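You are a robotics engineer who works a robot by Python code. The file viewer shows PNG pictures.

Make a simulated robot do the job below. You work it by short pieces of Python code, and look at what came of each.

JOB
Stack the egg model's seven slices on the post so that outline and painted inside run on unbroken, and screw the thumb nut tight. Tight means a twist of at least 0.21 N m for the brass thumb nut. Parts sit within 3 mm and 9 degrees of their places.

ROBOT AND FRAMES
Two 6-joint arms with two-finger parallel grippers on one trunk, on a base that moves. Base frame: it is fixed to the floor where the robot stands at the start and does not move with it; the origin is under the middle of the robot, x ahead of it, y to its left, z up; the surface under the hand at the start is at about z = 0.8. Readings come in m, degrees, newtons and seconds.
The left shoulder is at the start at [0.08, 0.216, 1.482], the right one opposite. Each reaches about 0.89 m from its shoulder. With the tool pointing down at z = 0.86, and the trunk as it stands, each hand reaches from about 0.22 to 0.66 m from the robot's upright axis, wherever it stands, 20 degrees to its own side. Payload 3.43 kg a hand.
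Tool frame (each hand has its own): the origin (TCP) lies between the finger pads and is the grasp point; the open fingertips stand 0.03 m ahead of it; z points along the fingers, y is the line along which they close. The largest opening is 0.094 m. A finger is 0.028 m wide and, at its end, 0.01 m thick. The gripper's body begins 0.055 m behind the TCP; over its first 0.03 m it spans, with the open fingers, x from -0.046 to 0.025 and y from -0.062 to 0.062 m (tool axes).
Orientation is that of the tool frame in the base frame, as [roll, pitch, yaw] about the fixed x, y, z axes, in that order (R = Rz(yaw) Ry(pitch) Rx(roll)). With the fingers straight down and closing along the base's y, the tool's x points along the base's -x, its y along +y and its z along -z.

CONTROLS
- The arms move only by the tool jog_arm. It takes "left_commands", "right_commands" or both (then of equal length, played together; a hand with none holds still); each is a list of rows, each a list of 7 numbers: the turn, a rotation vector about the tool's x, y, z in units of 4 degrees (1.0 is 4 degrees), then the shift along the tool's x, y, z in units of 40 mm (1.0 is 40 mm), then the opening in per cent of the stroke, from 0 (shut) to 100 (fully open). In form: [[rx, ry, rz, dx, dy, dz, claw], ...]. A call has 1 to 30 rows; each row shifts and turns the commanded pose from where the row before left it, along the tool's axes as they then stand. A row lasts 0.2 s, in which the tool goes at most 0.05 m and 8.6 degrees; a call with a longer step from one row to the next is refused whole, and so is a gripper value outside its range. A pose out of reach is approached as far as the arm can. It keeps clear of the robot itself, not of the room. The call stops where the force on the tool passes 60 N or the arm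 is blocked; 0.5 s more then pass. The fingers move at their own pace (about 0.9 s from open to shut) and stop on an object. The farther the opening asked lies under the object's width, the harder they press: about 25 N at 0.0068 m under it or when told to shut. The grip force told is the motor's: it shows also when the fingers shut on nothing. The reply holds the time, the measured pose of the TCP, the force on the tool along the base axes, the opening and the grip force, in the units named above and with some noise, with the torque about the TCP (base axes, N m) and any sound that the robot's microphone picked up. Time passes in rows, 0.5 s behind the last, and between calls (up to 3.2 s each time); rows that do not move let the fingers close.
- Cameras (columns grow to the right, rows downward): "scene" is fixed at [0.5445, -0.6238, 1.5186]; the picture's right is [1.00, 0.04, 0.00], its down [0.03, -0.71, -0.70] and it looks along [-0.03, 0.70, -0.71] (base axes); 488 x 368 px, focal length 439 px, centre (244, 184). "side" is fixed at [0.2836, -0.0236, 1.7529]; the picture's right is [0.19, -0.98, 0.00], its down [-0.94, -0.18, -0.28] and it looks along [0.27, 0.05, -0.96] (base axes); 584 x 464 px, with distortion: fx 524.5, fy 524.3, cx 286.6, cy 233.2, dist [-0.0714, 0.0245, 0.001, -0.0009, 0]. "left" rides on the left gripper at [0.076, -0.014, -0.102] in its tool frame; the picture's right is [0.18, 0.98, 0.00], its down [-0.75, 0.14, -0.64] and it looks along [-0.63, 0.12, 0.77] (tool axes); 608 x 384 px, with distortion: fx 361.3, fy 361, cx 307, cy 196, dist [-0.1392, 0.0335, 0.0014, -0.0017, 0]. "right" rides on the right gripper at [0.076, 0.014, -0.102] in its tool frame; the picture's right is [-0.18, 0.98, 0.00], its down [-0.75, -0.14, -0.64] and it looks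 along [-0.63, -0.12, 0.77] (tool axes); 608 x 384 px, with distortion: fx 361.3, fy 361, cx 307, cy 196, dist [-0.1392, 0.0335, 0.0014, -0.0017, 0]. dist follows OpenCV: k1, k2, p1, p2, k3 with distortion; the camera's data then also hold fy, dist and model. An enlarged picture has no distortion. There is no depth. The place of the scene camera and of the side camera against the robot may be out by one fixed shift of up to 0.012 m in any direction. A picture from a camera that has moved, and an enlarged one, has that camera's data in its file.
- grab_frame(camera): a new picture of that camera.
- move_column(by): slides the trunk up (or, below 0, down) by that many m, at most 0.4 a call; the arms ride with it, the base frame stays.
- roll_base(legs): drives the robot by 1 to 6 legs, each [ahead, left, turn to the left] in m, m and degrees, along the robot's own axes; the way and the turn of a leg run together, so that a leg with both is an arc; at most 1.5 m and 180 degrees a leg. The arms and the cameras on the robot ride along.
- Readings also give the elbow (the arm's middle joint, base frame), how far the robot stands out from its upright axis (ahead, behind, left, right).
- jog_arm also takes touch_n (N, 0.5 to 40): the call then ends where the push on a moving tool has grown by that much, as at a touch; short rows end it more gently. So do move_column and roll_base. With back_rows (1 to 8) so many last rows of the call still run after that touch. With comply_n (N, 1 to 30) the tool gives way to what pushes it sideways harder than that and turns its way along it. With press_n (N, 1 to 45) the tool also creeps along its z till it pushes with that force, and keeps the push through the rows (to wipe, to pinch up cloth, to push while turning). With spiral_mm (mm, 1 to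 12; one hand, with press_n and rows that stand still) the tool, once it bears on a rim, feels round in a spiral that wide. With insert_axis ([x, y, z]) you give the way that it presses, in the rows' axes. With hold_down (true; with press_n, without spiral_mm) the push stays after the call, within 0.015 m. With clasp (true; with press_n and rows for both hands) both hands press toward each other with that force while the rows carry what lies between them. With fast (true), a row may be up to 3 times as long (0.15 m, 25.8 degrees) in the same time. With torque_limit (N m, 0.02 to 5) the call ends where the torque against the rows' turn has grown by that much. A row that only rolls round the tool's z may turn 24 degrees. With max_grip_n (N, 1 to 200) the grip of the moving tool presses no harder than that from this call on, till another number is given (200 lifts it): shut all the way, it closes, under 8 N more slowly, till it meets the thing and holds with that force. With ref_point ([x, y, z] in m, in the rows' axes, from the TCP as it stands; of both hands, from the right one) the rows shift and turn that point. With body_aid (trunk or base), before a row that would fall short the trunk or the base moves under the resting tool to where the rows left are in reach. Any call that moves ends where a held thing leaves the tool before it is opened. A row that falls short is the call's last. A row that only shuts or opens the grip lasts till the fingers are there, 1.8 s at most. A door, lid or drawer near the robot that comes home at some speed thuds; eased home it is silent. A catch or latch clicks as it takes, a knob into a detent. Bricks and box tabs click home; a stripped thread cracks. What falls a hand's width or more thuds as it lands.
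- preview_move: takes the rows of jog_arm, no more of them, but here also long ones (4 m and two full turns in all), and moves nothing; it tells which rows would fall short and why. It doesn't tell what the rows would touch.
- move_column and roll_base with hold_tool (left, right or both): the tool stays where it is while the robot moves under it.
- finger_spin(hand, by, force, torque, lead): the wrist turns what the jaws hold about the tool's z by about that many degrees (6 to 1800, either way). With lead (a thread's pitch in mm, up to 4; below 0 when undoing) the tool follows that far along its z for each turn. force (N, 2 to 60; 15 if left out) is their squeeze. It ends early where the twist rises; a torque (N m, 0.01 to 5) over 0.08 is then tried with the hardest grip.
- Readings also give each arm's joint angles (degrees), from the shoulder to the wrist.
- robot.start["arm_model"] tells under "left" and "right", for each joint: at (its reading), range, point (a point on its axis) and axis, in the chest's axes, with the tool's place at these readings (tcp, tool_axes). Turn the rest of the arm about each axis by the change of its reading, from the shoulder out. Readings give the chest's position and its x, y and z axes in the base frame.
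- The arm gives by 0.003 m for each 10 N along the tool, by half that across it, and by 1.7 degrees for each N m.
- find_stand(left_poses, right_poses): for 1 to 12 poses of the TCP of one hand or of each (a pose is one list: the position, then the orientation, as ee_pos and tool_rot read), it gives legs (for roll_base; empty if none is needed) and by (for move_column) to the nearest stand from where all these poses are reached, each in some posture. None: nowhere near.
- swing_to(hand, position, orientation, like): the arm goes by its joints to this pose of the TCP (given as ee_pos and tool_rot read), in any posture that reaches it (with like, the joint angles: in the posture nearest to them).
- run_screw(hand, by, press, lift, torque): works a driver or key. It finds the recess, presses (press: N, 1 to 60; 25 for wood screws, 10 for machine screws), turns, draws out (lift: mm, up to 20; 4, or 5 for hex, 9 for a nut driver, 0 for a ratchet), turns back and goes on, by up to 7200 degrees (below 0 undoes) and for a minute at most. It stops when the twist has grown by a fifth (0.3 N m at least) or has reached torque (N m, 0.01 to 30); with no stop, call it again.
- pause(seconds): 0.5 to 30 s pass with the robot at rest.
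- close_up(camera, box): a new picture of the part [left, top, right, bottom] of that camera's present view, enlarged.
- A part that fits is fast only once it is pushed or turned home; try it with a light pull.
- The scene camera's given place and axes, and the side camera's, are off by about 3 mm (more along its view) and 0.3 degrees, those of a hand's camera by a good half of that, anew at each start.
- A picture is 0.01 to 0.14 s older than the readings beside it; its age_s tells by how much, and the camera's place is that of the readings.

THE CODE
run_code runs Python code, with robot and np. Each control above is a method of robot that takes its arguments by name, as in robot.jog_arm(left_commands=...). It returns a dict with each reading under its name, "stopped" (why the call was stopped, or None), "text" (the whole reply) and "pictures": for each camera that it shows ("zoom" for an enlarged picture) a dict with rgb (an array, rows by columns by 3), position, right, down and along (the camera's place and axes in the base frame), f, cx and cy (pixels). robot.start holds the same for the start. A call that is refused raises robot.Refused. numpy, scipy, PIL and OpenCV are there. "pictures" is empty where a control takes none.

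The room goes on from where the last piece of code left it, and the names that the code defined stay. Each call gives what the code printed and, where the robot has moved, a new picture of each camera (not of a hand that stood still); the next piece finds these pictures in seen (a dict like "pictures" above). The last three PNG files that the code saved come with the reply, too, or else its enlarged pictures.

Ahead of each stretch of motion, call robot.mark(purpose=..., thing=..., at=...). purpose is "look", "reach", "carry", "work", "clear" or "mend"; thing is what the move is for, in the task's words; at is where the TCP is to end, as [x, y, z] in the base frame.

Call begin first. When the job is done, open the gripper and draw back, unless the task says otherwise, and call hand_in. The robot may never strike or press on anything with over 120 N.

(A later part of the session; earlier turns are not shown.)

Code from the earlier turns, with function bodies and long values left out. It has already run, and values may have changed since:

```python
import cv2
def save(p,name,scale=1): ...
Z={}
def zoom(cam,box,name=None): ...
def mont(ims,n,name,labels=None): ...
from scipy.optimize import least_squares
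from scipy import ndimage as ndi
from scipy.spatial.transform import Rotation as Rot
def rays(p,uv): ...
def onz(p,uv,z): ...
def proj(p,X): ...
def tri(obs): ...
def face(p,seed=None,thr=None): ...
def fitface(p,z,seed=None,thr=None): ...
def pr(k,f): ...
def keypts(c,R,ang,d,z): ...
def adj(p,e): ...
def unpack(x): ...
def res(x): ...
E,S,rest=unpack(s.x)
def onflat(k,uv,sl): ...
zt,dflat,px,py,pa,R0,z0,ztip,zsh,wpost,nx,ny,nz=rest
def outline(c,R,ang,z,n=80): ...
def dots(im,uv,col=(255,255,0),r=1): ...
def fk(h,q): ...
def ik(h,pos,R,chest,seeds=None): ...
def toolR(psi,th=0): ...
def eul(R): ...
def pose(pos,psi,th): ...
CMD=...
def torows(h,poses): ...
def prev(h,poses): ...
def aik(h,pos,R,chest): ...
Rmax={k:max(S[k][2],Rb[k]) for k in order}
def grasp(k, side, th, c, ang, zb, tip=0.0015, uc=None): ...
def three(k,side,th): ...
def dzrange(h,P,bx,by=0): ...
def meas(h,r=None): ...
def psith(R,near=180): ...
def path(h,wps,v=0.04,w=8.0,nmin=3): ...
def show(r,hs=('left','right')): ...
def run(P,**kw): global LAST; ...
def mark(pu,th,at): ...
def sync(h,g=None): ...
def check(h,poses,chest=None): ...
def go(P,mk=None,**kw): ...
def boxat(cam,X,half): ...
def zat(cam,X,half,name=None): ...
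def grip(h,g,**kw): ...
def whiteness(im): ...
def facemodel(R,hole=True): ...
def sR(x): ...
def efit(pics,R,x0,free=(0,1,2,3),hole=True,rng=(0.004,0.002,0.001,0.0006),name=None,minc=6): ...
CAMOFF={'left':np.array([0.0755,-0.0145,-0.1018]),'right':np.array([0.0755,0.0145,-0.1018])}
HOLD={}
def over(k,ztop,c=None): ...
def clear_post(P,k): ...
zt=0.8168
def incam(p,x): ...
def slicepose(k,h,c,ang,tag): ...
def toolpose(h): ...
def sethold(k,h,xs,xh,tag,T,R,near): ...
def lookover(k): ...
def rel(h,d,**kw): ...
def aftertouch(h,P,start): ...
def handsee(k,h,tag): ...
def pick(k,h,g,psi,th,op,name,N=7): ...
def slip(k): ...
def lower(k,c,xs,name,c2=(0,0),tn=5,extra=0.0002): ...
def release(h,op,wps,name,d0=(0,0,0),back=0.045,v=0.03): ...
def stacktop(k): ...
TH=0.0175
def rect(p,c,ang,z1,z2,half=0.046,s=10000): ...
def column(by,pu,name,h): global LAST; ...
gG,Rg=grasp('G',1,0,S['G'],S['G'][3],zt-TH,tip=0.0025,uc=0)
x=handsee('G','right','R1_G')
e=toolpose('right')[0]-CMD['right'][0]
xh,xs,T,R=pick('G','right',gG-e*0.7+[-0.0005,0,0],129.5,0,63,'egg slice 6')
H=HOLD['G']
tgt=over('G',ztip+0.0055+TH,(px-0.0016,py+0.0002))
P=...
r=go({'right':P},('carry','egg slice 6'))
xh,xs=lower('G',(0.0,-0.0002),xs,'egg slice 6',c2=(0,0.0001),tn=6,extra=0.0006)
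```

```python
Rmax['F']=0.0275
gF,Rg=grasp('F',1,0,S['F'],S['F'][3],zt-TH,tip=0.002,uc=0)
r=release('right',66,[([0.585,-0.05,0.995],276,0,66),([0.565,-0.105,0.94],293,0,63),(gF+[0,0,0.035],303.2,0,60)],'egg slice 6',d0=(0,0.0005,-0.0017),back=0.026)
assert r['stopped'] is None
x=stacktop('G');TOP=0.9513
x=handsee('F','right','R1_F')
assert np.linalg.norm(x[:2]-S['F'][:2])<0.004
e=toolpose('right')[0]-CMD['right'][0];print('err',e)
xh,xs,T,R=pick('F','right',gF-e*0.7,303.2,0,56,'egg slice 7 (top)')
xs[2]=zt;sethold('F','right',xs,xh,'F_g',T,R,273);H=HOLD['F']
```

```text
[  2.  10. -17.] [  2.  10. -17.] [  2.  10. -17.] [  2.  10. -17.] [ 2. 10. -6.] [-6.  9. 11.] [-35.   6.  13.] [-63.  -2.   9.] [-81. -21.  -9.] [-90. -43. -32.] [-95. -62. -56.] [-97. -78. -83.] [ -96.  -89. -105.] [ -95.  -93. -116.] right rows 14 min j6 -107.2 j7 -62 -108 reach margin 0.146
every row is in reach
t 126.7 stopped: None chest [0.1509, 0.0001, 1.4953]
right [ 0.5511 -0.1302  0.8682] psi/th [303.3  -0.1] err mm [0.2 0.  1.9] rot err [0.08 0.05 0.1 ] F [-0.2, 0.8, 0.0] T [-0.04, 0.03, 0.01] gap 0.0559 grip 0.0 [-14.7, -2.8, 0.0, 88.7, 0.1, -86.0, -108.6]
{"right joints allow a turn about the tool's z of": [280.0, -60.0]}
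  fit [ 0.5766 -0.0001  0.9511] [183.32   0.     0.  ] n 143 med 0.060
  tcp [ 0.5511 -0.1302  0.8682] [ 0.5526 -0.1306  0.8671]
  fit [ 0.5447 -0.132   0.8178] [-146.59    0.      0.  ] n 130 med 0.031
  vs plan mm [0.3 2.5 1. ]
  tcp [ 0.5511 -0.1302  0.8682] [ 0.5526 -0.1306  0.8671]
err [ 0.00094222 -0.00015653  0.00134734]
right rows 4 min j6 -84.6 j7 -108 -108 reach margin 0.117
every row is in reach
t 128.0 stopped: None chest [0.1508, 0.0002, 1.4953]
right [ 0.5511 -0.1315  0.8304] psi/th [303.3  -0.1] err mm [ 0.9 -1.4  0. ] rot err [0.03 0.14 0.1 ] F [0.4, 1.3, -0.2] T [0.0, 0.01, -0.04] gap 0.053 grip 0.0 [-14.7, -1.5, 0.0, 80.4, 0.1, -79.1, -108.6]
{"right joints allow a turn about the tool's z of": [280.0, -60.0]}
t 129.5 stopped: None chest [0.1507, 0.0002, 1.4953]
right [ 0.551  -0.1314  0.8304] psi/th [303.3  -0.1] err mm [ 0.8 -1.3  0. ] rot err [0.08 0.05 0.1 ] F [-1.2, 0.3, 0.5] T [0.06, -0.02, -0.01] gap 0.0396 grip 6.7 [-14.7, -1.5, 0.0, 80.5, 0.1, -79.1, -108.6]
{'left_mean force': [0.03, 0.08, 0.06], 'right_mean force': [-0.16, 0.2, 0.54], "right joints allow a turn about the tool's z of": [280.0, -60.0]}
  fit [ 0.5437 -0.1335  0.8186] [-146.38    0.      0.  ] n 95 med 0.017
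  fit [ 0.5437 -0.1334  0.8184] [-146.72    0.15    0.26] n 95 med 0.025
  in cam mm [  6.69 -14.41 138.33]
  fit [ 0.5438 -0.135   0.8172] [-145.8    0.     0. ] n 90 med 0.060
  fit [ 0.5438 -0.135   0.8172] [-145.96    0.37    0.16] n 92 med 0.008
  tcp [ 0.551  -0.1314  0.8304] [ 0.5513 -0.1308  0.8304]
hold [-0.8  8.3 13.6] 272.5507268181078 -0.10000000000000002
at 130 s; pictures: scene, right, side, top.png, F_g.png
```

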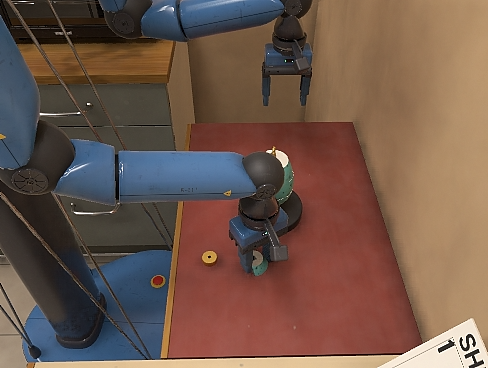

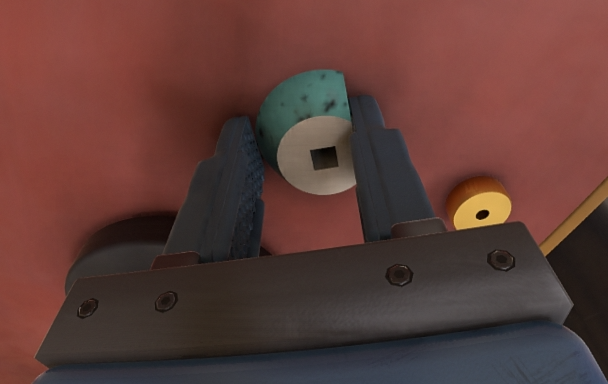

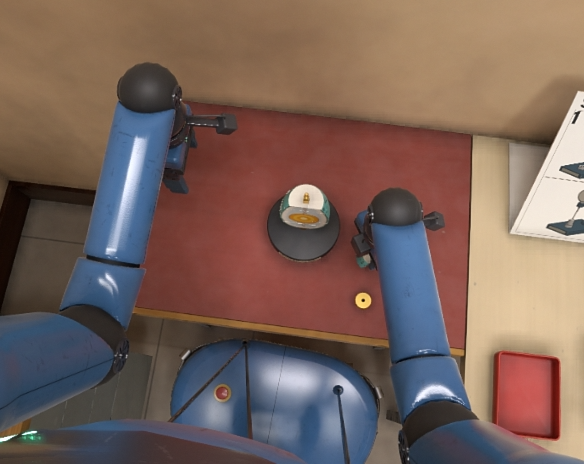

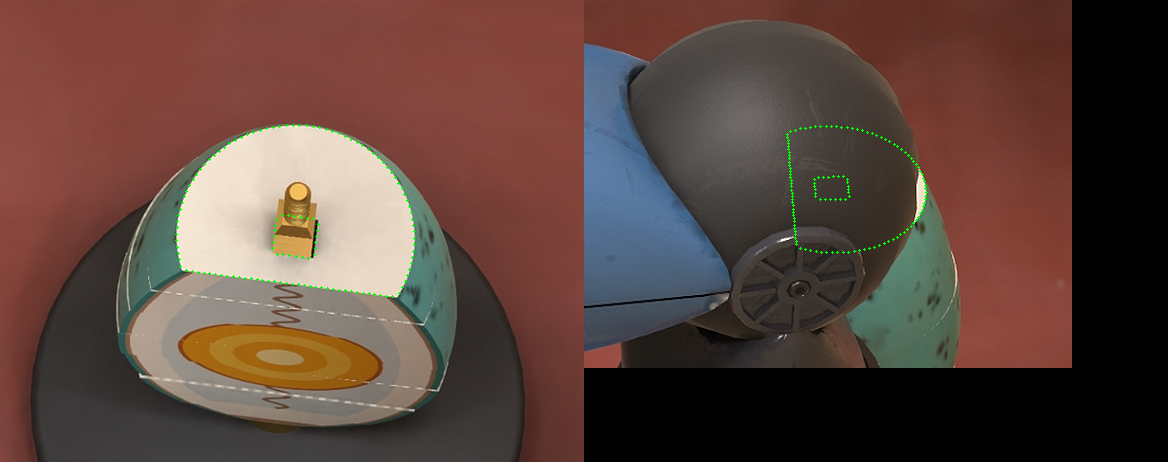

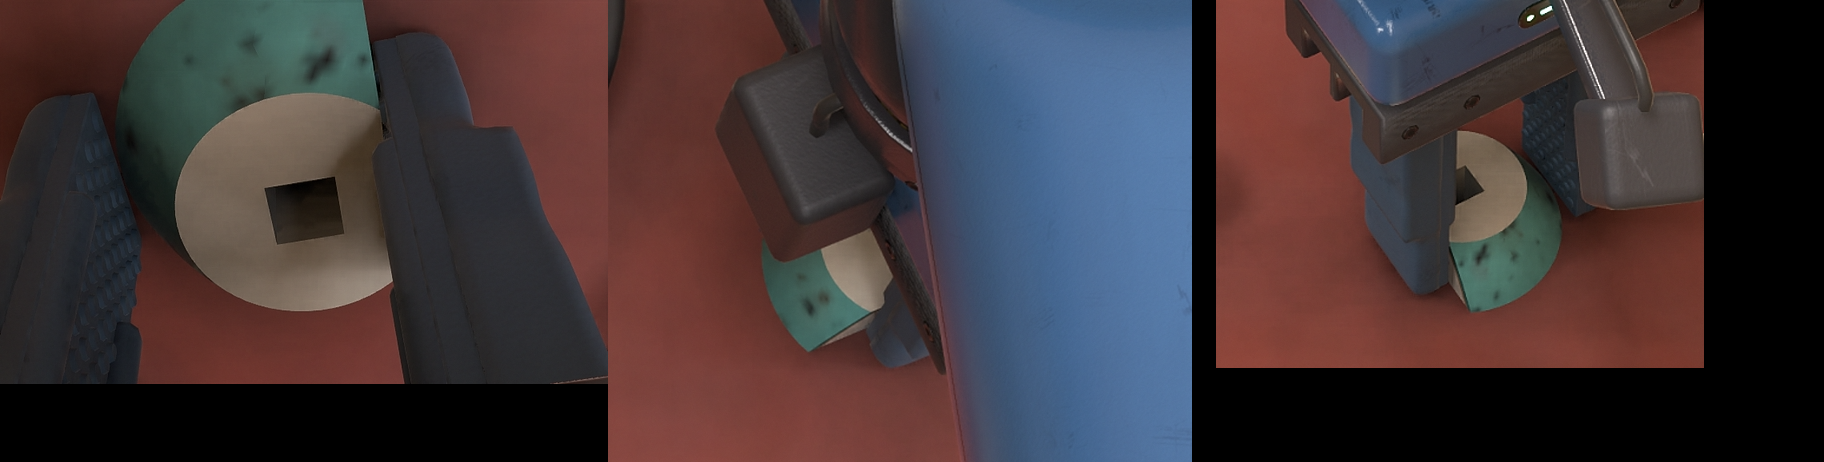

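```python
H['o']=np.array([-0.0016,0.008,0.0134]);H['th']=0;H['psi']=273.4
r=go({'right':path('right',[(CMD['right'][0]+[0.001,0.0,0.012],302,0,0)],v=0.008)},('carry','egg slice 7 (top)'))
assert r['stopped'] is None and slip('F')<0.0004
tgt=over('F',ztip+0.0055+TH,(px-0.0017,py+0.0006))
P=path('right',[([0.573,-0.105,0.95],287,0,0),([0.586,-0.048,tgt[2]+0.009],276,0,0),(tgt,H['psi'],H['th'],0)],v=0.024,w=8.2)
clear_post(P,'F')
r=go({'right':P},('carry','egg slice 7 (top)'))
assert r['stopped'] is None
xh,xs=lookover('F')
```

```text
right rows 3 min j6 -81.3 j7 -108 -107 reach margin 0.119
every row is in reach
t 130.4 stopped: None chest [0.1507, 0.0002, 1.4953]
right [ 0.5505 -0.1317  0.8424] psi/th [302.2  -0.1] err mm [-0.7 -1.6  0. ] rot err [0.03 0.14 0.2 ] F [-0.2, 0.2, -0.4] T [0.04, -0.01, -0.06] gap 0.0389 grip 4.5 [-14.7, -2.0, 0.0, 83.4, 0.1, -81.4, -107.6]
{"right joints allow a turn about the tool's z of": [280.0, -60.0]}
  tcp [ 0.5505 -0.1317  0.8424] [ 0.5522 -0.1306  0.843 ]
  fit [ 0.545  -0.1311  0.8285] [210.72   0.     0.  ] n 108 med 0.124
  fit [ 0.545  -0.131   0.8286] [210.67  -0.5    2.69] n 108 med 0.035
  slip mm [ 0.89  1.17 -1.73]
Traceback (most recent call last):
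  File "code47", line 4, in <module>
    assert r['stopped'] is None and slip('F')<0.0004
           ^^^^^^^^^^^^^^^^^^^^^^^^^^^^^^^^^^^^^^^^^
AssertionError
at 130 s; pictures: scene, right, side, 422_zoom.png
```

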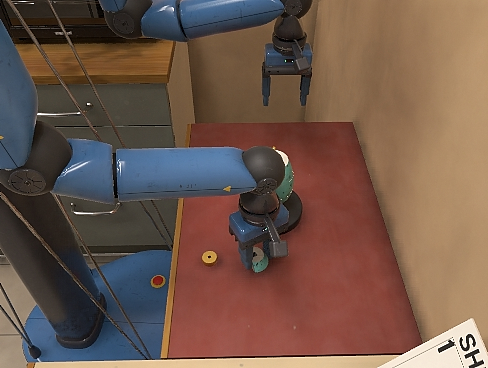

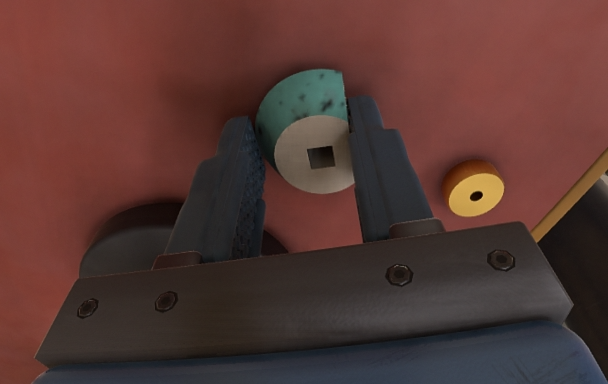

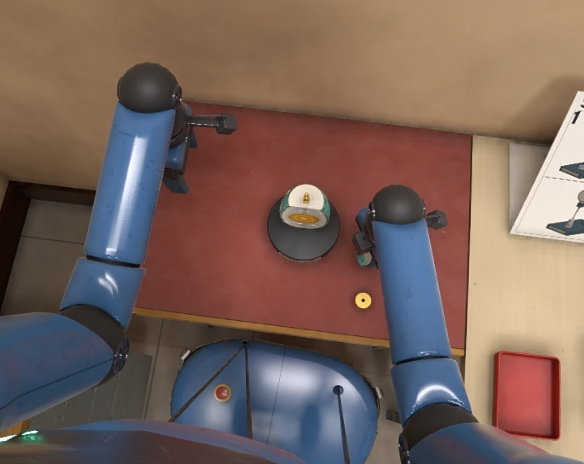

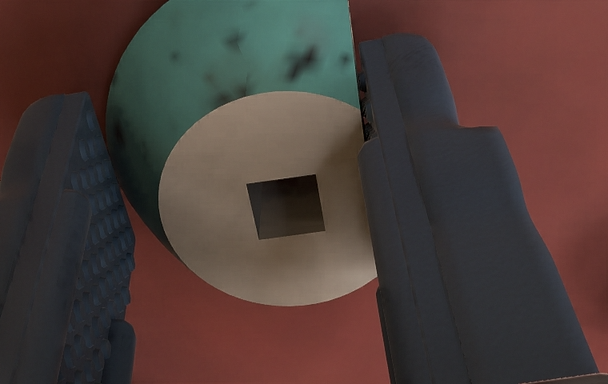

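```python
slip('F')
r=robot.pause(seconds=1.0);LAST=r;show(r,['right'])
slip('F')
xh,xs=slicepose('F','right',[0.545,-0.133,0.8275],211,'F_l')
```

```text
tcp [ 0.5505 -0.1317  0.8424] [ 0.5522 -0.1306  0.843 ]
  fit [ 0.545  -0.131   0.8284] [210.65   0.     0.  ] n 108 med 0.124
  fit [ 0.545  -0.131   0.8286] [210.74  -0.51   2.71] n 108 med 0.038
  slip mm [ 0.89  1.18 -1.74]
t 131.4 stopped: None chest [0.1509, 0.0002, 1.4953]
right [ 0.5508 -0.1316  0.8423] psi/th [302.3  -0.1] err mm [-0.4 -1.5 -0.1] rot err [0.03 0.14 0.3 ] F [-0.1, 0.3, -0.2] T [-0.01, -0.04, 0.03] gap 0.0389 grip 4.0 [-14.7, -2.0, 0.0, 83.3, 0.1, -81.4, -107.6]
{'left_mean force': [0.14, -0.18, 0.08], 'right_mean force': [-0.09, 0.0, 0.06]}
  tcp [ 0.5508 -0.1316  0.8423] [ 0.5519 -0.1307  0.8424]
  fit [ 0.5453 -0.1309  0.8282] [210.63   0.     0.  ] n 108 med 0.130
  fit [ 0.5453 -0.131   0.8285] [210.77  -0.55   2.69] n 108 med 0.035
  slip mm [ 0.91  1.15 -1.67]
  fit [ 0.5453 -0.1309  0.8281] [210.6   0.    0. ] n 108 med 0.128
  fit [ 0.5453 -0.131   0.8284] [210.75  -0.53   2.72] n 108 med 0.039
  in cam mm [  5.44 -14.94 140.14]
  fit [ 0.5453 -0.1342  0.8284] [212.13   0.     0.  ] n 95 med 0.104
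  fit [ 0.5454 -0.134   0.8284] [213.65  -0.95   2.42] n 95 med 0.054
at 131 s; pictures: scene, side, F_l.png
```

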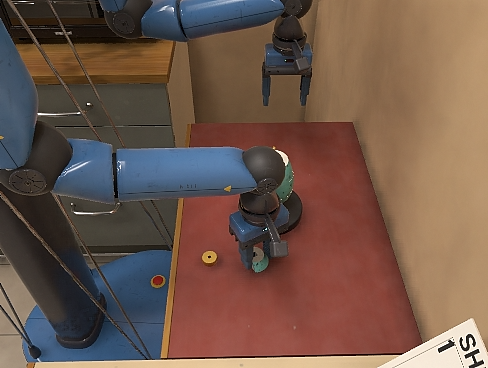

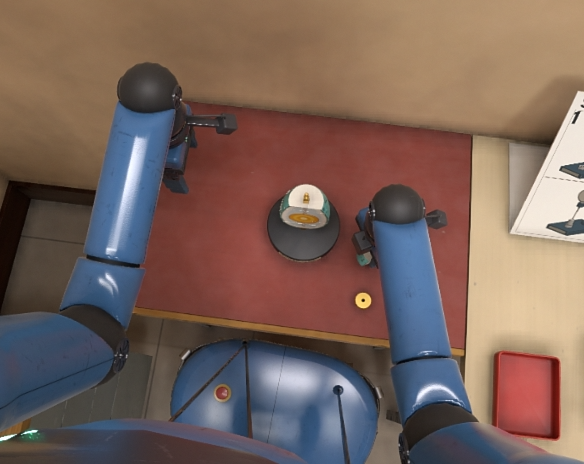

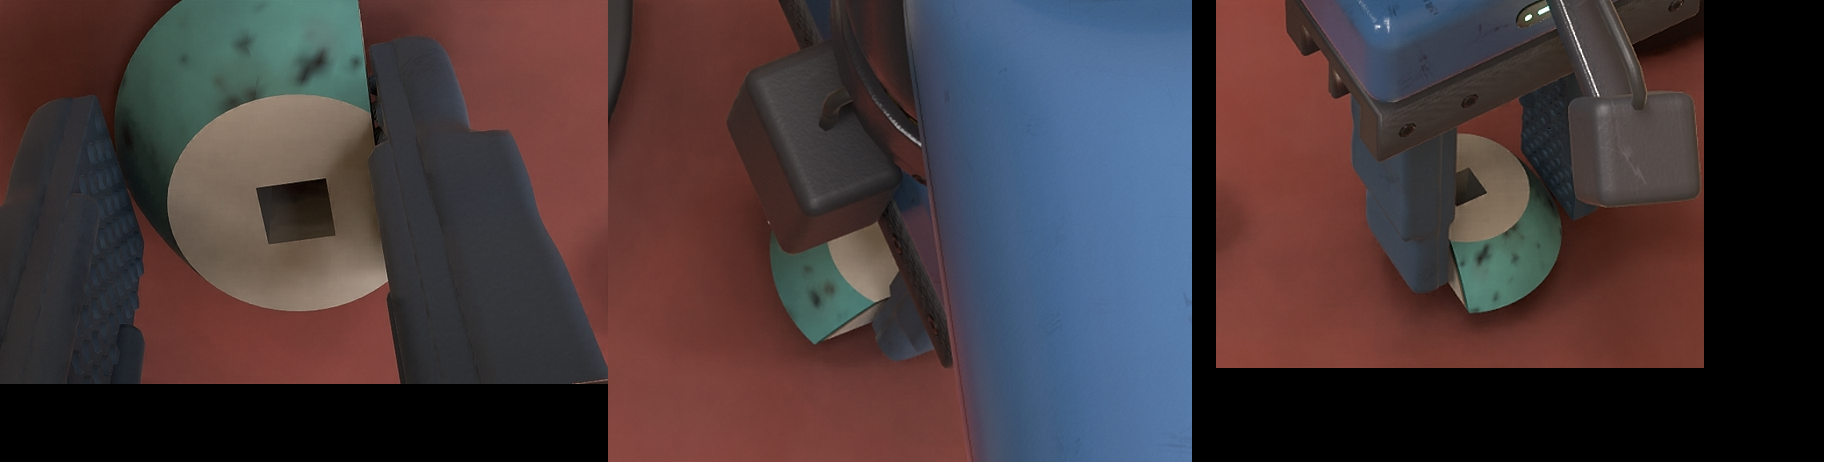

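```python
path0=path
def path(h,wps,roll=None,**kw):
    P=path0(h,wps,**kw);r0=np.degrees(-np.arcsin(CMD[h][1][2,1]));r1=r0 if roll is None else roll
    return [(p,R@Rot.from_euler('x',r0+(r1-r0)*(i+1)/len(P),degrees=True).as_matrix(),g) for i,(p,R,g) in enumerate(P)]
H['ref']=Z['F_l'];H['xh']=xh;H['o']=np.array([-0.0021,0.0066,0.0151])
def slip(k):
    H=HOLD[k];h=H['h'];T,R=toolpose(h);c=T+R@H['o'];ph=zat(h,c,S[k][2]+0.008,None)
    B=lambda p:np.c_[p['right'],p['down'],p['along']]
    c2=ph['position']+B(ph)@incam(H['ref'],H['xh']);R2=B(ph)@B(H['ref']).T@sR(H['xh'])
    x=efit([ph],S[k][2],[*c2,np.degrees(np.arctan2(R2[1,0],R2[0,0])),-np.degrees(R2[1,2]),np.degrees(R2[0,2])],free=range(6),rng=(.002,.0015,.0008,.0006));print('  slip mm',np.round((x[:3]-c2)*1000,2))
    return np.linalg.norm(x[:3]-c2)
r=go({'right':path('right',[([0.562,-0.125,0.864],280,0,0)],roll=2.5,v=0.008,w=5)},('carry','egg slice 7 (top)'))
assert r['stopped'] is None and slip('F')<0.0003
RF=toolR(273.4,0)@Rot.from_euler('x',2.5,degrees=True).as_matrix()
tgt=np.array([px-0.0017,py+0.0006,ztip+0.0055+TH])-RF@H['o']
P=path('right',[([0.576,-0.10,0.95],276,0,0),([0.585,-0.048,tgt[2]+0.007],274,0,0),(tgt,273.4,0,0)],v=0.016,w=5)
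clear_post(P,'F')
r=go({'right':P},('carry','egg slice 7 (top)'))
assert r['stopped'] is None
slip('F')
xh,xs=lookover('F')
```

```text
right rows 7 min j6 -82.8 j7 -106 -85 reach margin 0.128
every row is in reach
t 133.3 stopped: None chest [0.1509, 0.0002, 1.4953]
right [ 0.5617 -0.1242  0.8641] psi/th [280.1   0.4] err mm [-0.3  0.8  0.1] rot err [-0.38 -0.17  0.1 ] F [0.1, 0.2, -0.1] T [0.0, 0.03, 0.01] gap 0.0389 grip 3.9 [-15.5, -2.4, 0.0, 87.7, -0.5, -82.7, -84.6]
{"right joints allow a turn about the tool's z of": [250.0, -80.0]}
  tcp [ 0.5617 -0.1242  0.8641] [ 0.5631 -0.125   0.8642]
  fit [ 0.5577 -0.1243  0.8503] [-170.51    0.27   -0.09] n 106 med 0.022
  slip mm [-0.1  -0.42  0.63]
Traceback (most recent call last):
  File "code49", line 14, in <module>
    assert r['stopped'] is None and slip('F')<0.0003
           ^^^^^^^^^^^^^^^^^^^^^^^^^^^^^^^^^^^^^^^^^
AssertionError
at 133 s; pictures: scene, right, side, 439_zoom.png
```

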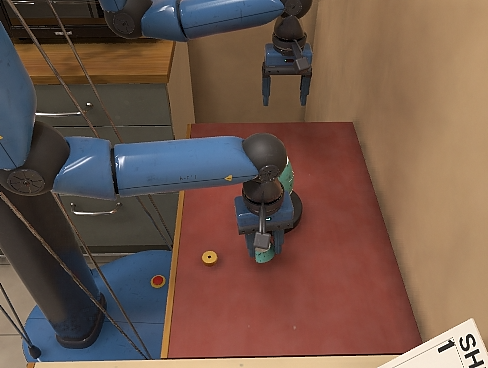

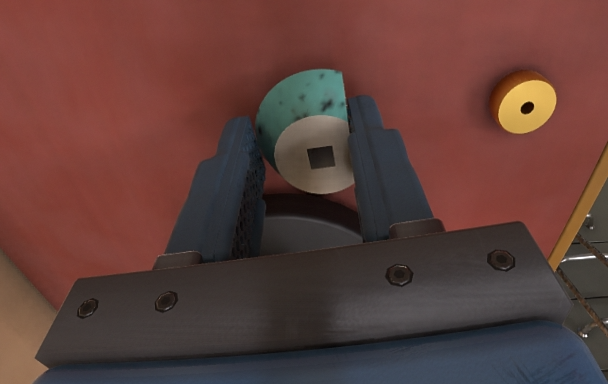

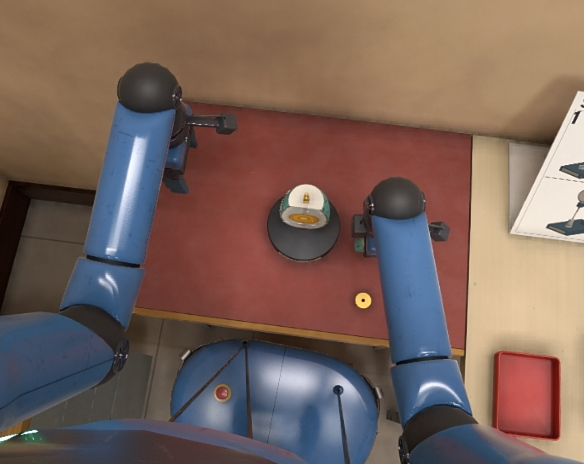

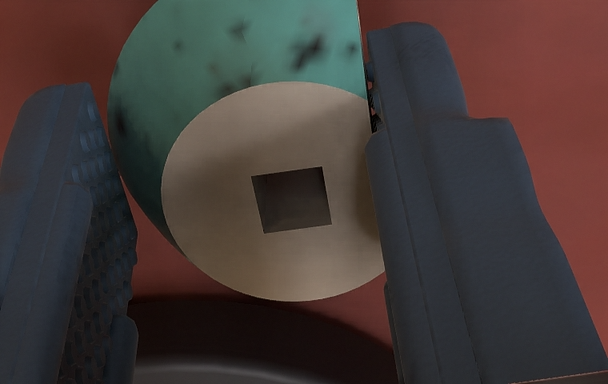

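```python
def spotshift():
    q=Z['F_l'];T,R=meas('right');p=zat('right',T+R@HOLD['F']['o'],0.027)
    s=p['f']/q['f'];M=np.array([[s,0,p['cx']-s*q['cx']+0.5*s-0.5],[0,s,p['cy']-s*q['cy']+0.5*s-0.5]])
    w=cv2.warpAffine(p['rgb'],M,(608,384),flags=cv2.INTER_CUBIC|cv2.WARP_INVERSE_MAP)
    a=q['rgb'][40:85,215:335,1].astype(np.float32);b=w[28:97,203:347,1].astype(np.float32)
    m=cv2.matchTemplate(b,a,cv2.TM_CCOEFF_NORMED);j=np.array(np.unravel_index(m.argmax(),m.shape))-12
    print('spots moved px',j,'mm',j*145/q['f'],m.max());return np.abs(j).max()*145/q['f']
assert spotshift()<0.2
RF=toolR(273.4,0)@Rot.from_euler('x',2.5,degrees=True).as_matrix()
tgt=np.array([px-0.0017,py+0.0006,ztip+0.0055+TH])-RF@H['o']
P=path('right',[([0.576,-0.10,0.95],276,0,0),([0.585,-0.048,tgt[2]+0.007],274,0,0),(tgt,273.4,0,0)],v=0.016,w=5)
clear_post(P,'F');print(np.degrees(Rot.from_matrix(P[-1][1].T@RF).as_rotvec()))
r=go({'right':P},('carry','egg slice 7 (top)'))
assert r['stopped'] is None
spotshift()
xh,xs=lookover('F')
```

```text
spots moved px [0 0] mm [0. 0.] 0.98823726
(125,-145) (122,-133) (118,-118) (114,-104) (109,-89) (103,-75) (97,-61) (91,-47) (85,-33) (79,-19) (71,-6) (61,6) (48,12) (32,12) (17,10) (5,8) (2,5) 
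[0. 0. 0.]
right rows 17 min j6 -111.2 j7 -84 -62 reach margin 0.146
every row is in reach
t 137.0 stopped: None chest [0.1509, 0.0003, 1.4953]
right [ 0.5816 -0.0003  1.0208] psi/th [273.5  -0.1] err mm [1.  0.8 0.2] rot err [0.09 0.21 0.1 ] F [0.1, 0.6, 0.1] T [-0.02, -0.01, -0.01] gap 0.0389 grip 3.8 [-32.0, 9.5, 0.0, 101.9, -1.2, -109.5, -61.9]
{"right joints allow a turn about the tool's z of": [230.0, -110.0]}
spots moved px [0 0] mm [0. 0.] 0.97618675
  tcp [ 0.5816 -0.0003  1.0208] [ 0.5823 -0.0003  1.0207]
  fit [0.5772 0.0005 1.0077] [183.5   0.    0. ] n 99 med 0.033
  fit [0.5772 0.0007 1.0074] [183.11   0.32   0.39] n 100 med 0.025
  slip mm [-0.14 -0.44  0.7 ]
  fit [ 0.576 -0.004  1.011] [184.11   0.     0.  ] n 103 med 0.068
  model [0.5759 0.0015 1.0054] off post mm [-0.22 -4.05] gap mm 11.3 yaw 0.66
at 137 s; pictures: scene, right, side, f2.png, hole.png
```

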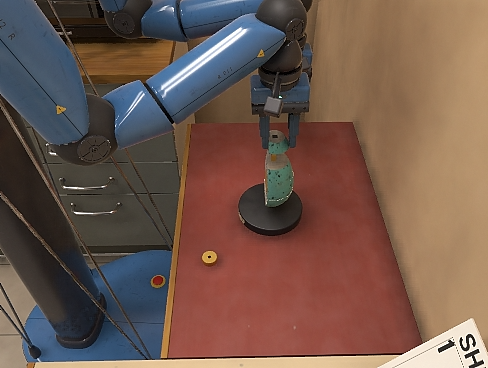

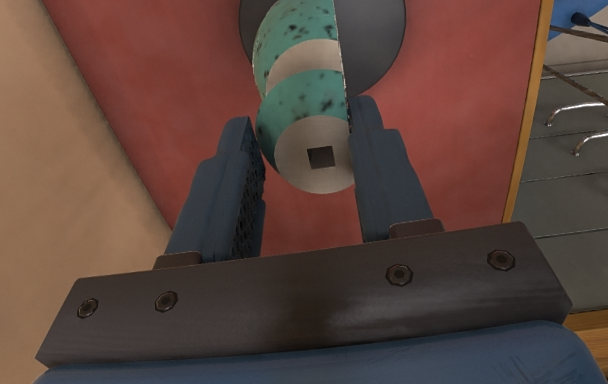

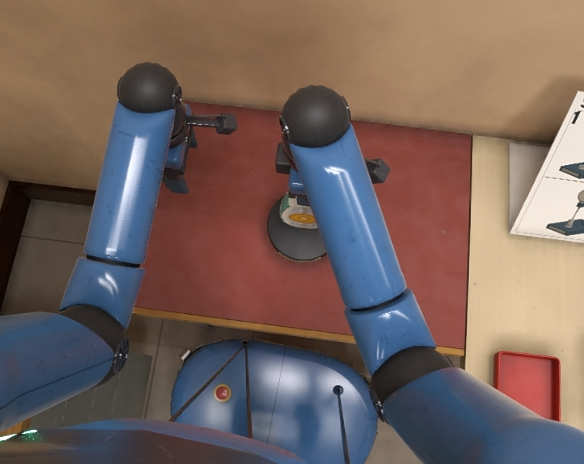

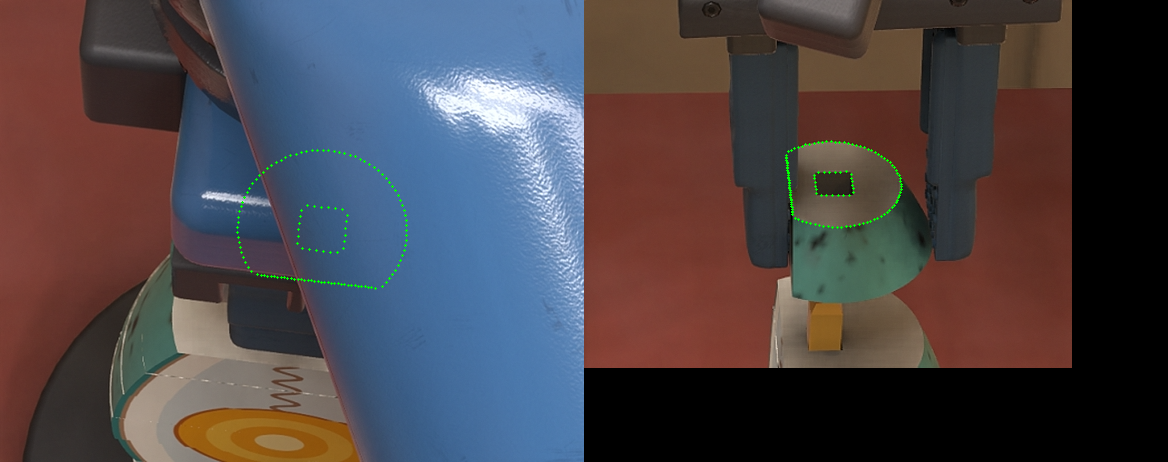

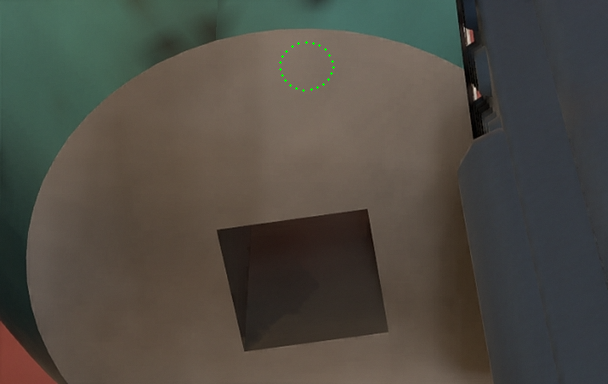

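```python
ph=zat('right',[px,py-0.005,0.975],0.04);b=adj(zat('scene',[px,py,0.99],0.035),E['scene'])
xg=efit([ph],S['G'][2],[0.5775,-0.001,0.9525,183.3],free=(0,1,2),hole=False,rng=(.003,.002,.001,.0006),name='f1')
xf=efit([ph],S['F'][2],[0.5772,0.0005,1.0075,183.4],free=(0,1,2),rng=(.002,.001,.0006))
print('F rel G',(xf[:3]-xg[:3])*1000)
for z in(1.0055,1.0062,1.0069):
    y=efit([b],S['F'][2],[0.576,0.002,z,183.4],free=(0,1),rng=(.002,.001,.0006))
    g=efit([ph],S['G'][2],[*xg[:2],xf[2]-(z-0.9512),183.3],free=(0,1),hole=False,rng=(.002,.001,.0006))
    print(z,'scene',np.round(y[:2],4),'hand',np.round(xf[:2]-g[:2]+[0.5766,-0.0001],4))
```

```text
fit [ 0.5769 -0.0012  0.9553] [183.3   0.    0. ] n 58 med 0.067
  fit [0.5772 0.0005 1.0077] [183.4   0.    0. ] n 100 med 0.036
F rel G [ 0.30945893  1.72642901 52.43117891]
  fit [0.5765 0.0027 1.0055] [183.4   0.    0. ] n 98 med 0.100
  fit [ 0.5769 -0.0007  0.9534] [183.3   0.    0. ] n 60 med 0.147
1.0055 scene [0.5765 0.0027] hand [0.5769 0.0012]
  fit [0.5765 0.0018 1.0062] [183.4   0.    0. ] n 98 med 0.077
  fit [ 0.5769 -0.0006  0.9527] [183.3   0.    0. ] n 60 med 0.149
1.0062 scene [0.5765 0.0018] hand [0.5769 0.001 ]
  fit [0.5764 0.001  1.0069] [183.4   0.    0. ] n 98 med 0.064
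  fit [ 0.5769 -0.0004  0.952 ] [183.3   0.    0. ] n 60 med 0.142
1.0069 scene [0.5764 0.001 ] hand [0.5769 0.0008]
at 137 s; pictures: f1.png
```

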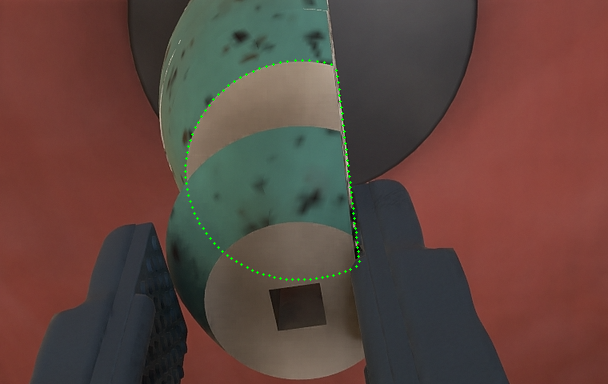

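```python
xs=np.array([0.5765,0.0009,1.0069])
xh,xs=lower('F',(-0.0003,-0.0003),xs,'egg slice 7 (top)',c2=(0,0.0001),tn=4,extra=0.0008)
spotshift()
```

```text
right rows 5 min j6 -108.5 j7 -62 -62 reach margin 0.177
every row is in reach
t 139.4 stopped: stopped in row 5 (right hand): the force on the tool changed by as much as was asked; the commanded pose now lies on the row's line, as far along as the tool got chest [0.1493, -0.0002, 1.4959]
right [ 0.5814 -0.0002  0.9836] psi/th [273.3  -0.1] err mm [1.1 1.1 1.9] rot err [ 0.11 -0.09 -0.1 ] F [2.3, 0.5, 1.0] T [0.0, -0.07, 0.02] gap 0.0385 grip 7.0 [-32.0, 8.0, 0.0, 97.0, -1.2, -102.6, -61.7]
{"right joints allow a turn about the tool's z of": [230.0, -110.0], 'stopped in row 5 (right hand)': "the force on the tool changed by as much as was asked; the commanded pose now lies on the row's line, as far along as the tool got"}
  tcp [ 0.5814 -0.0002  0.9836] [ 0.5804 -0.0011  0.9839]
  tcp [ 0.5814 -0.0002  0.9836] [ 0.5804 -0.0011  0.9839]
  fit [0.5768 0.0009 0.9697] [183.72   0.     0.  ] n 86 med 0.022
  fit [0.5769 0.0012 0.9691] [183.03   0.49  -0.04] n 93 med 0.026
  slip mm [-0.1  -0.42  0.78]
  fit [0.5762 0.0087 0.9618] [182.64   0.     0.  ] n 126 med 0.089
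  model [0.5749 0.0012 0.9684] off post mm [-0.06  8.59] gap mm -37.9 yaw -0.8
above seat mm -7.01
spots moved px [0 0] mm [0. 0.] 0.9564367
at 139 s; pictures: scene, right, side, f2.png, hole.png
```

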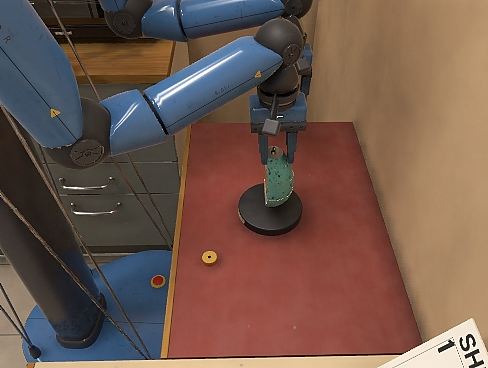

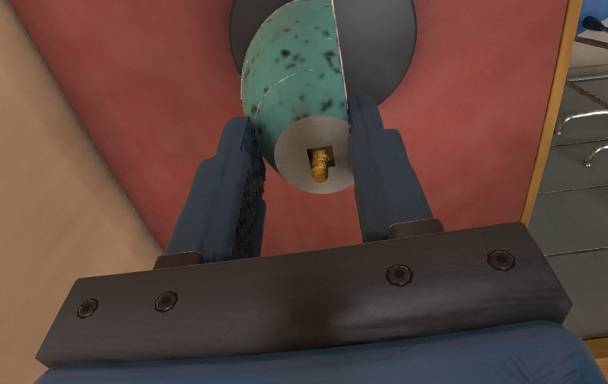

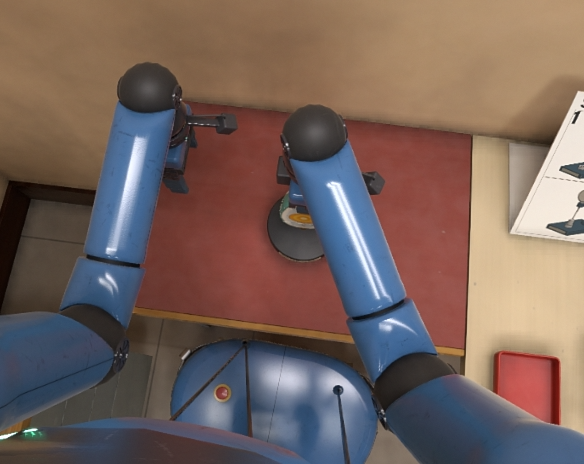

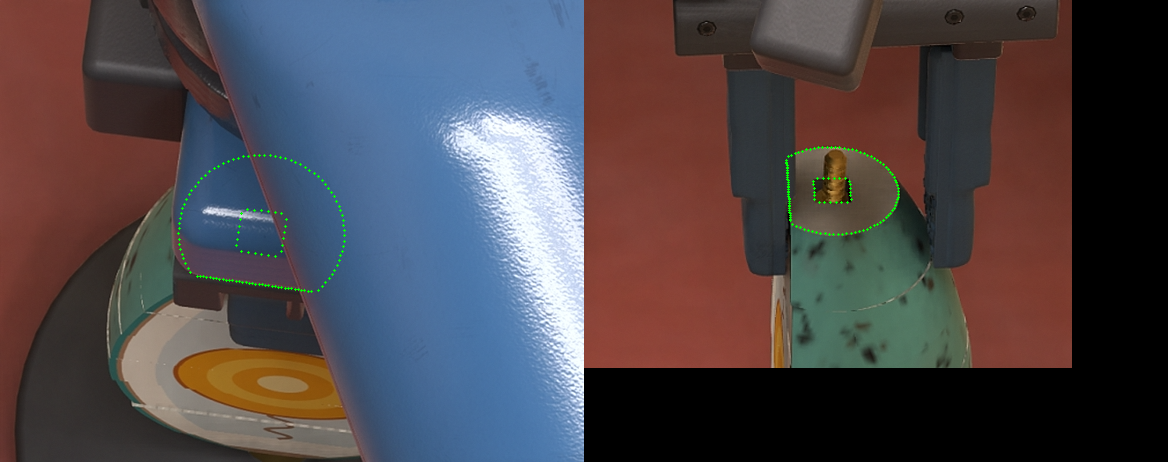

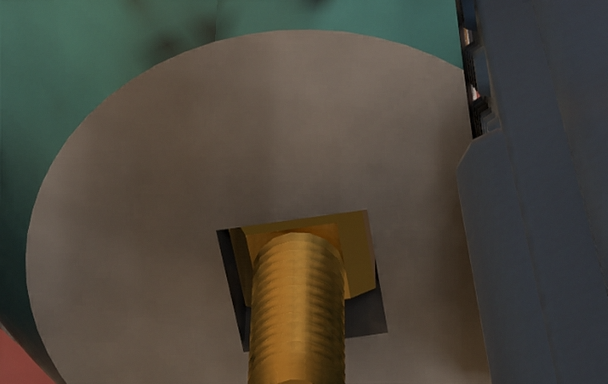

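```python
p,R,_=CMD['right'];CMD['right'][2]=60
gN=np.array([nx,ny,zt-TH+0.033])
P=[(p,R,60)]*3+path('right',[(p+[-0.001,0,0.026],273.4,0,60),([0.572,-0.05,1.005],273.4,0,60),([0.505,-0.115,0.925],273.4,0,56),(gN+[0,0,0.03],273.4,0,52)],roll=0,v=0.03)
for a,Q,g in P[:9]: print(np.round((Q.T@(np.array([px,py,ztip])-a))*1000),end=' ')
r=go({'right':P},('clear','egg slice 7 (top)'))
assert r['stopped'] is None
x=stacktop('F')
CAMOFF['right']=np.array([0.0760,0.0157,-0.1016])
T,R=toolpose('right');pn=dict(zat('right',[nx,ny,nz-0.004],0.022,'nut'));pn['position']=T+R@CAMOFF['right']
a=zat('scene',[px,py,0.975],0.02);b=zat('side',[px,py,0.975],0.022);mont([a['rgb'],b['rgb']],2,'stud.png');Z['stud_scene']=a;Z['stud_side']=b
```

```text
[-2.  4.  1.] [-2.  4.  1.] [-2.  4.  1.] [-2.  4. 13.] [-11.   2.  27.] [-41.  -4.  24.] [-66. -16.  15.] [-83. -33.  -2.] [-96. -51. -23.] right rows 14 min j6 -108.1 j7 -62 -73 reach margin 0.176
every row is in reach
t 143.1 stopped: None chest [0.149, -0.0003, 1.4959]
right [ 0.4597 -0.1336  0.8612] psi/th [273.5   0. ] err mm [ 1.3 -2.1 -1.1] rot err [-0.01  0.1   0.1 ] F [-0.7, 0.7, -0.1] T [0.02, -0.04, -0.05] gap 0.0504 grip 0.0 [-19.8, -16.6, 0.0, 100.2, 0.0, -83.6, -73.7]
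{"right joints allow a turn about the tool's z of": [240.0, -90.0]}
  fit [ 0.5759 -0.      0.9691] [183.46   0.     0.  ] n 255 med 0.078
  tcp [ 0.4597 -0.1336  0.8612] [ 0.4577 -0.1334  0.861 ]
at 143 s; pictures: scene, right, side, top.png, nut.png, stud.png
```

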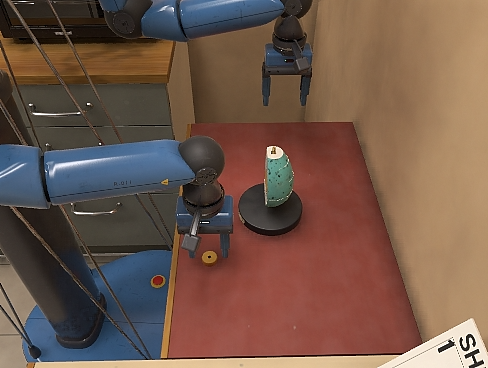

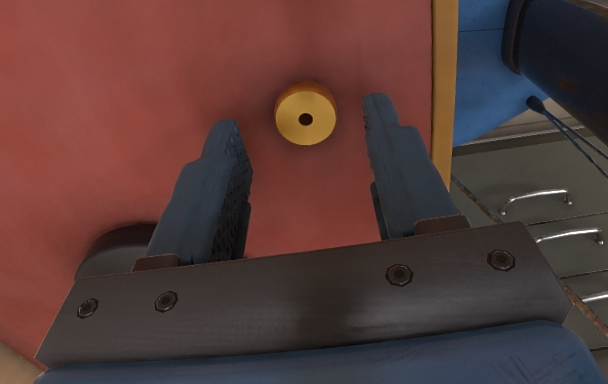

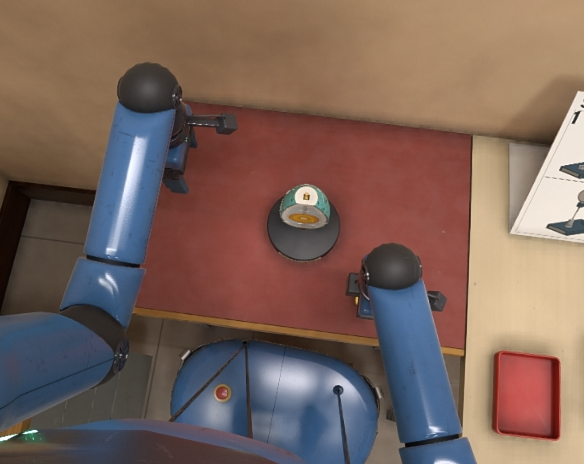

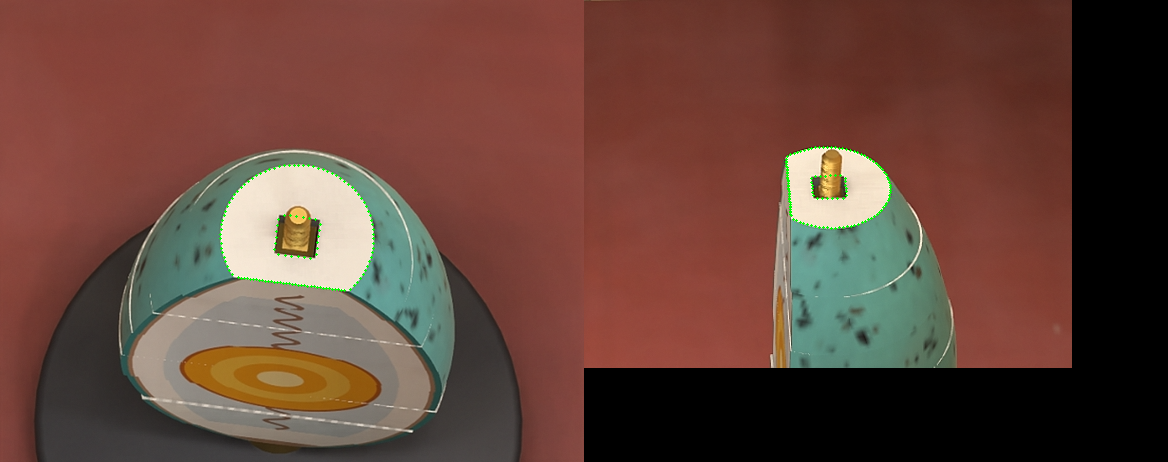

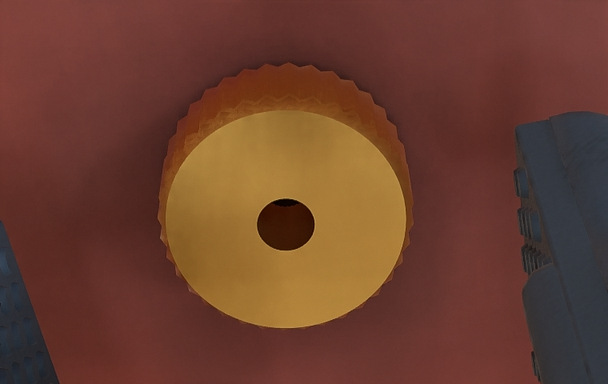

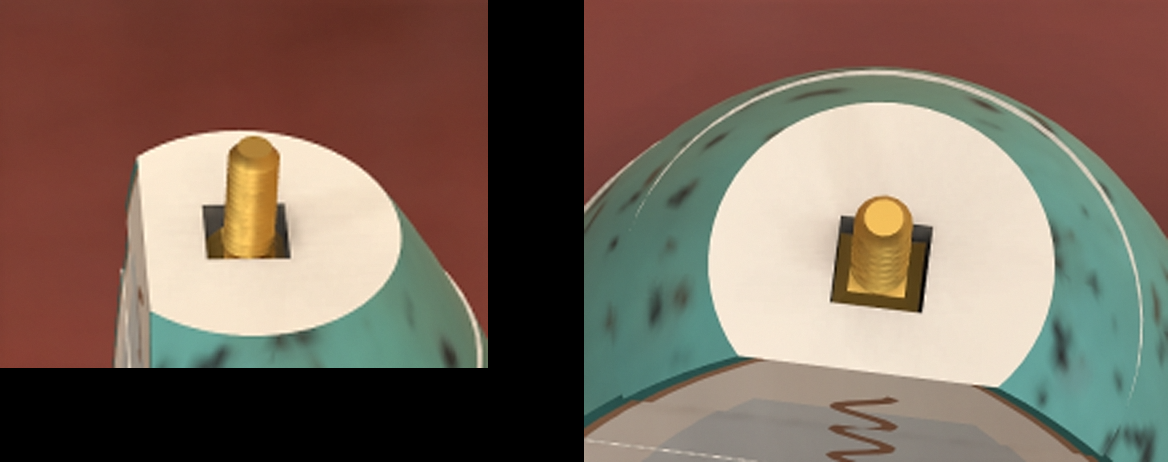

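```python
def cfit(pics,x0,free=(0,1,2),rng=(.002,.001,.0005),name=None):
    # x: centre, outer radius, hole radius
    a=np.linspace(0,2*np.pi,60,endpoint=False);U=np.c_[np.cos(a),np.sin(a),0*a];U2=U[::2];N=np.vstack([U,-U2])
    x=np.array(x0,float);free=list(free);mod=lambda x:np.vstack([U*x[3],U2*x[4]])+x[:3]
    Ws=[cv2.GaussianBlur(p['rgb'][...,1].astype(float),(0,0),0.8) for p in pics]
    for rg in rng:
        data=[]
        for p,Wm in zip(pics,Ws):
            X=mod(x);uv=proj(p,X);t=proj(p,X+np.cross([0,0,1],N)*1e-4)-uv;n=np.c_[t[:,1],-t[:,0]];n/=np.linalg.norm(n,axis=1,keepdims=True)
            n*=np.sign(((proj(p,X+N*1e-4)-uv)*n).sum(1))[:,None]
            sc=p['f']/((x[:3]-p['position'])@p['along']);s=np.arange(-max(rg*sc,2.5),max(rg*sc,2.5),0.25)
            Q=uv[:,None,:]+s[None,:,None]*n[:,None,:]-0.5;V=ndi.map_coordinates(Wm,[Q[...,1],Q[...,0]],order=1,cval=np.nan)
            G=-np.gradient(ndi.gaussian_filter1d(V,2,axis=1),0.25,axis=1);G[np.isnan(G).any(1)]=0;j=G.argmax(1)
            data.append((p,(G.max(1)>2.5)&(j>0)&(j<len(s)-1),uv+s[j][:,None]*n,n,sc))
        def rs(v):
            y=x.copy();y[free]=v;return np.concatenate([((proj(p,mod(y))-e)*n).sum(1)[ok]/sc*1000 for p,ok,e,n,sc in data])
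        so=least_squares(rs,x[free],loss='cauchy',f_scale=max(0.07,rg*150),x_scale=0.001);x[free]=so.x
    if name:
        ims=[]
        for p in pics:
            im=p['rgb'].copy();dots(im,proj(p,mod(x)),(0,255,0));ims.append(im)
        mont(ims,len(ims),name+'.png')
    print('  nut',np.round(x,5),len(so.fun),round(np.median(np.abs(so.fun)),3));return x
xn=cfit([adj(Z['side_N'],E['side']),adj(Z['scene_N'],E['scene'])],[nx,ny,nz,.014,.0033],free=range(5))
xr=cfit([pn],xn,name='f1');print('in tool',R.T@(xr[:3]-T)*1000)
xr2=cfit([pn],xn,free=(0,1,3,4));print('in tool',R.T@(xr2[:3]-T)*1000)
print('stud',tri([(adj(Z['stud_scene'],E['scene']),[254,148]),(adj(Z['stud_side'],E['side']),[883.5-584,217.5])]))
```

```text
nut [ 0.45842 -0.13143  0.81141  0.0141   0.00333] 180 0.006
  nut [ 0.45857 -0.13053  0.8105   0.0141   0.00333] 90 0.028
in tool [-2.984072   -0.15758218 50.61956479]
  nut [ 0.45851 -0.13101  0.81141  0.01401  0.00334] 90 0.008
in tool [-2.51467191 -0.06355483 49.71325551]
stud (array([0.5762954 , 0.0002743 , 0.98191753]), [0.00024477042402647225, 0.0002447704240264103])
at 143 s; pictures: f1.png
```

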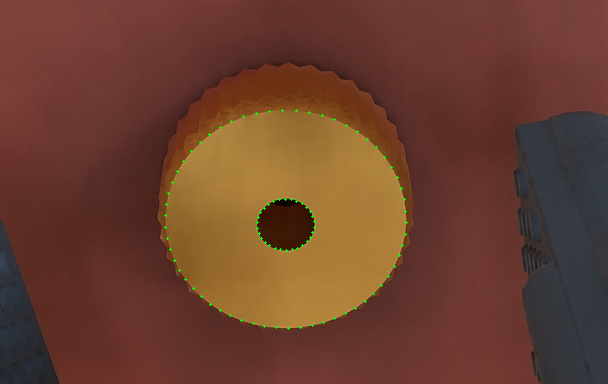

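```python
r=go({'right':path('right',[(CMD['right'][0]+[0,0.0023,-0.0293],273.4,0,46)],v=0.015)},('reach','brass thumb nut'))
assert r['stopped'] is None and abs(r['right_contact_force'][2])<3
def nutsee(o=(0,0,0.0205),name='nut'):
    T,R=toolpose('right');c=T+R@np.array(o);p=dict(zat('right',c+[0,0,-0.004],0.022));p['position']=T+R@CAMOFF['right']
    x=cfit([p],[*c,0.014,0.00333],name=name);o=R.T@(x[:3]-T);print('  in tool',np.round(o*1000,2));Z['nutp']=p;return o,x
o,x=nutsee()
if abs(o[0])<0.0007:
    r=grip('right',0,max_grip_n=15);o,x=nutsee()
    b=adj(zat('scene',x[:3],0.03,'nut_scene'),E['scene']);cfit([b],[*xn[:3],.0141,.00333],free=(0,1))
```

```text
right rows 4 min j6 -83.0 j7 -73 -73 reach margin 0.164
every row is in reach
t 144.2 stopped: None chest [0.1488, -0.0003, 1.4959]
right [ 0.4579 -0.1302  0.8314] psi/th [273.5   0. ] err mm [-0.5 -1.  -1.6] rot err [-0.01  0.2   0.1 ] F [-0.7, 1.0, 0.2] T [-0.01, 0.0, 0.0] gap 0.044 grip 0.1 [-20.6, -15.1, 0.0, 93.6, 0.0, -78.6, -72.9]
{"right joints allow a turn about the tool's z of": [240.0, -100.0]}
  tcp [ 0.4579 -0.1302  0.8314] [ 0.4576 -0.1298  0.832 ]
  nut [ 0.45786 -0.13079  0.81138  0.014    0.00333] 85 0.019
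  in tool [ 0.82 -0.13 20.31]
at 144 s; pictures: scene, right, side, nut.png
```

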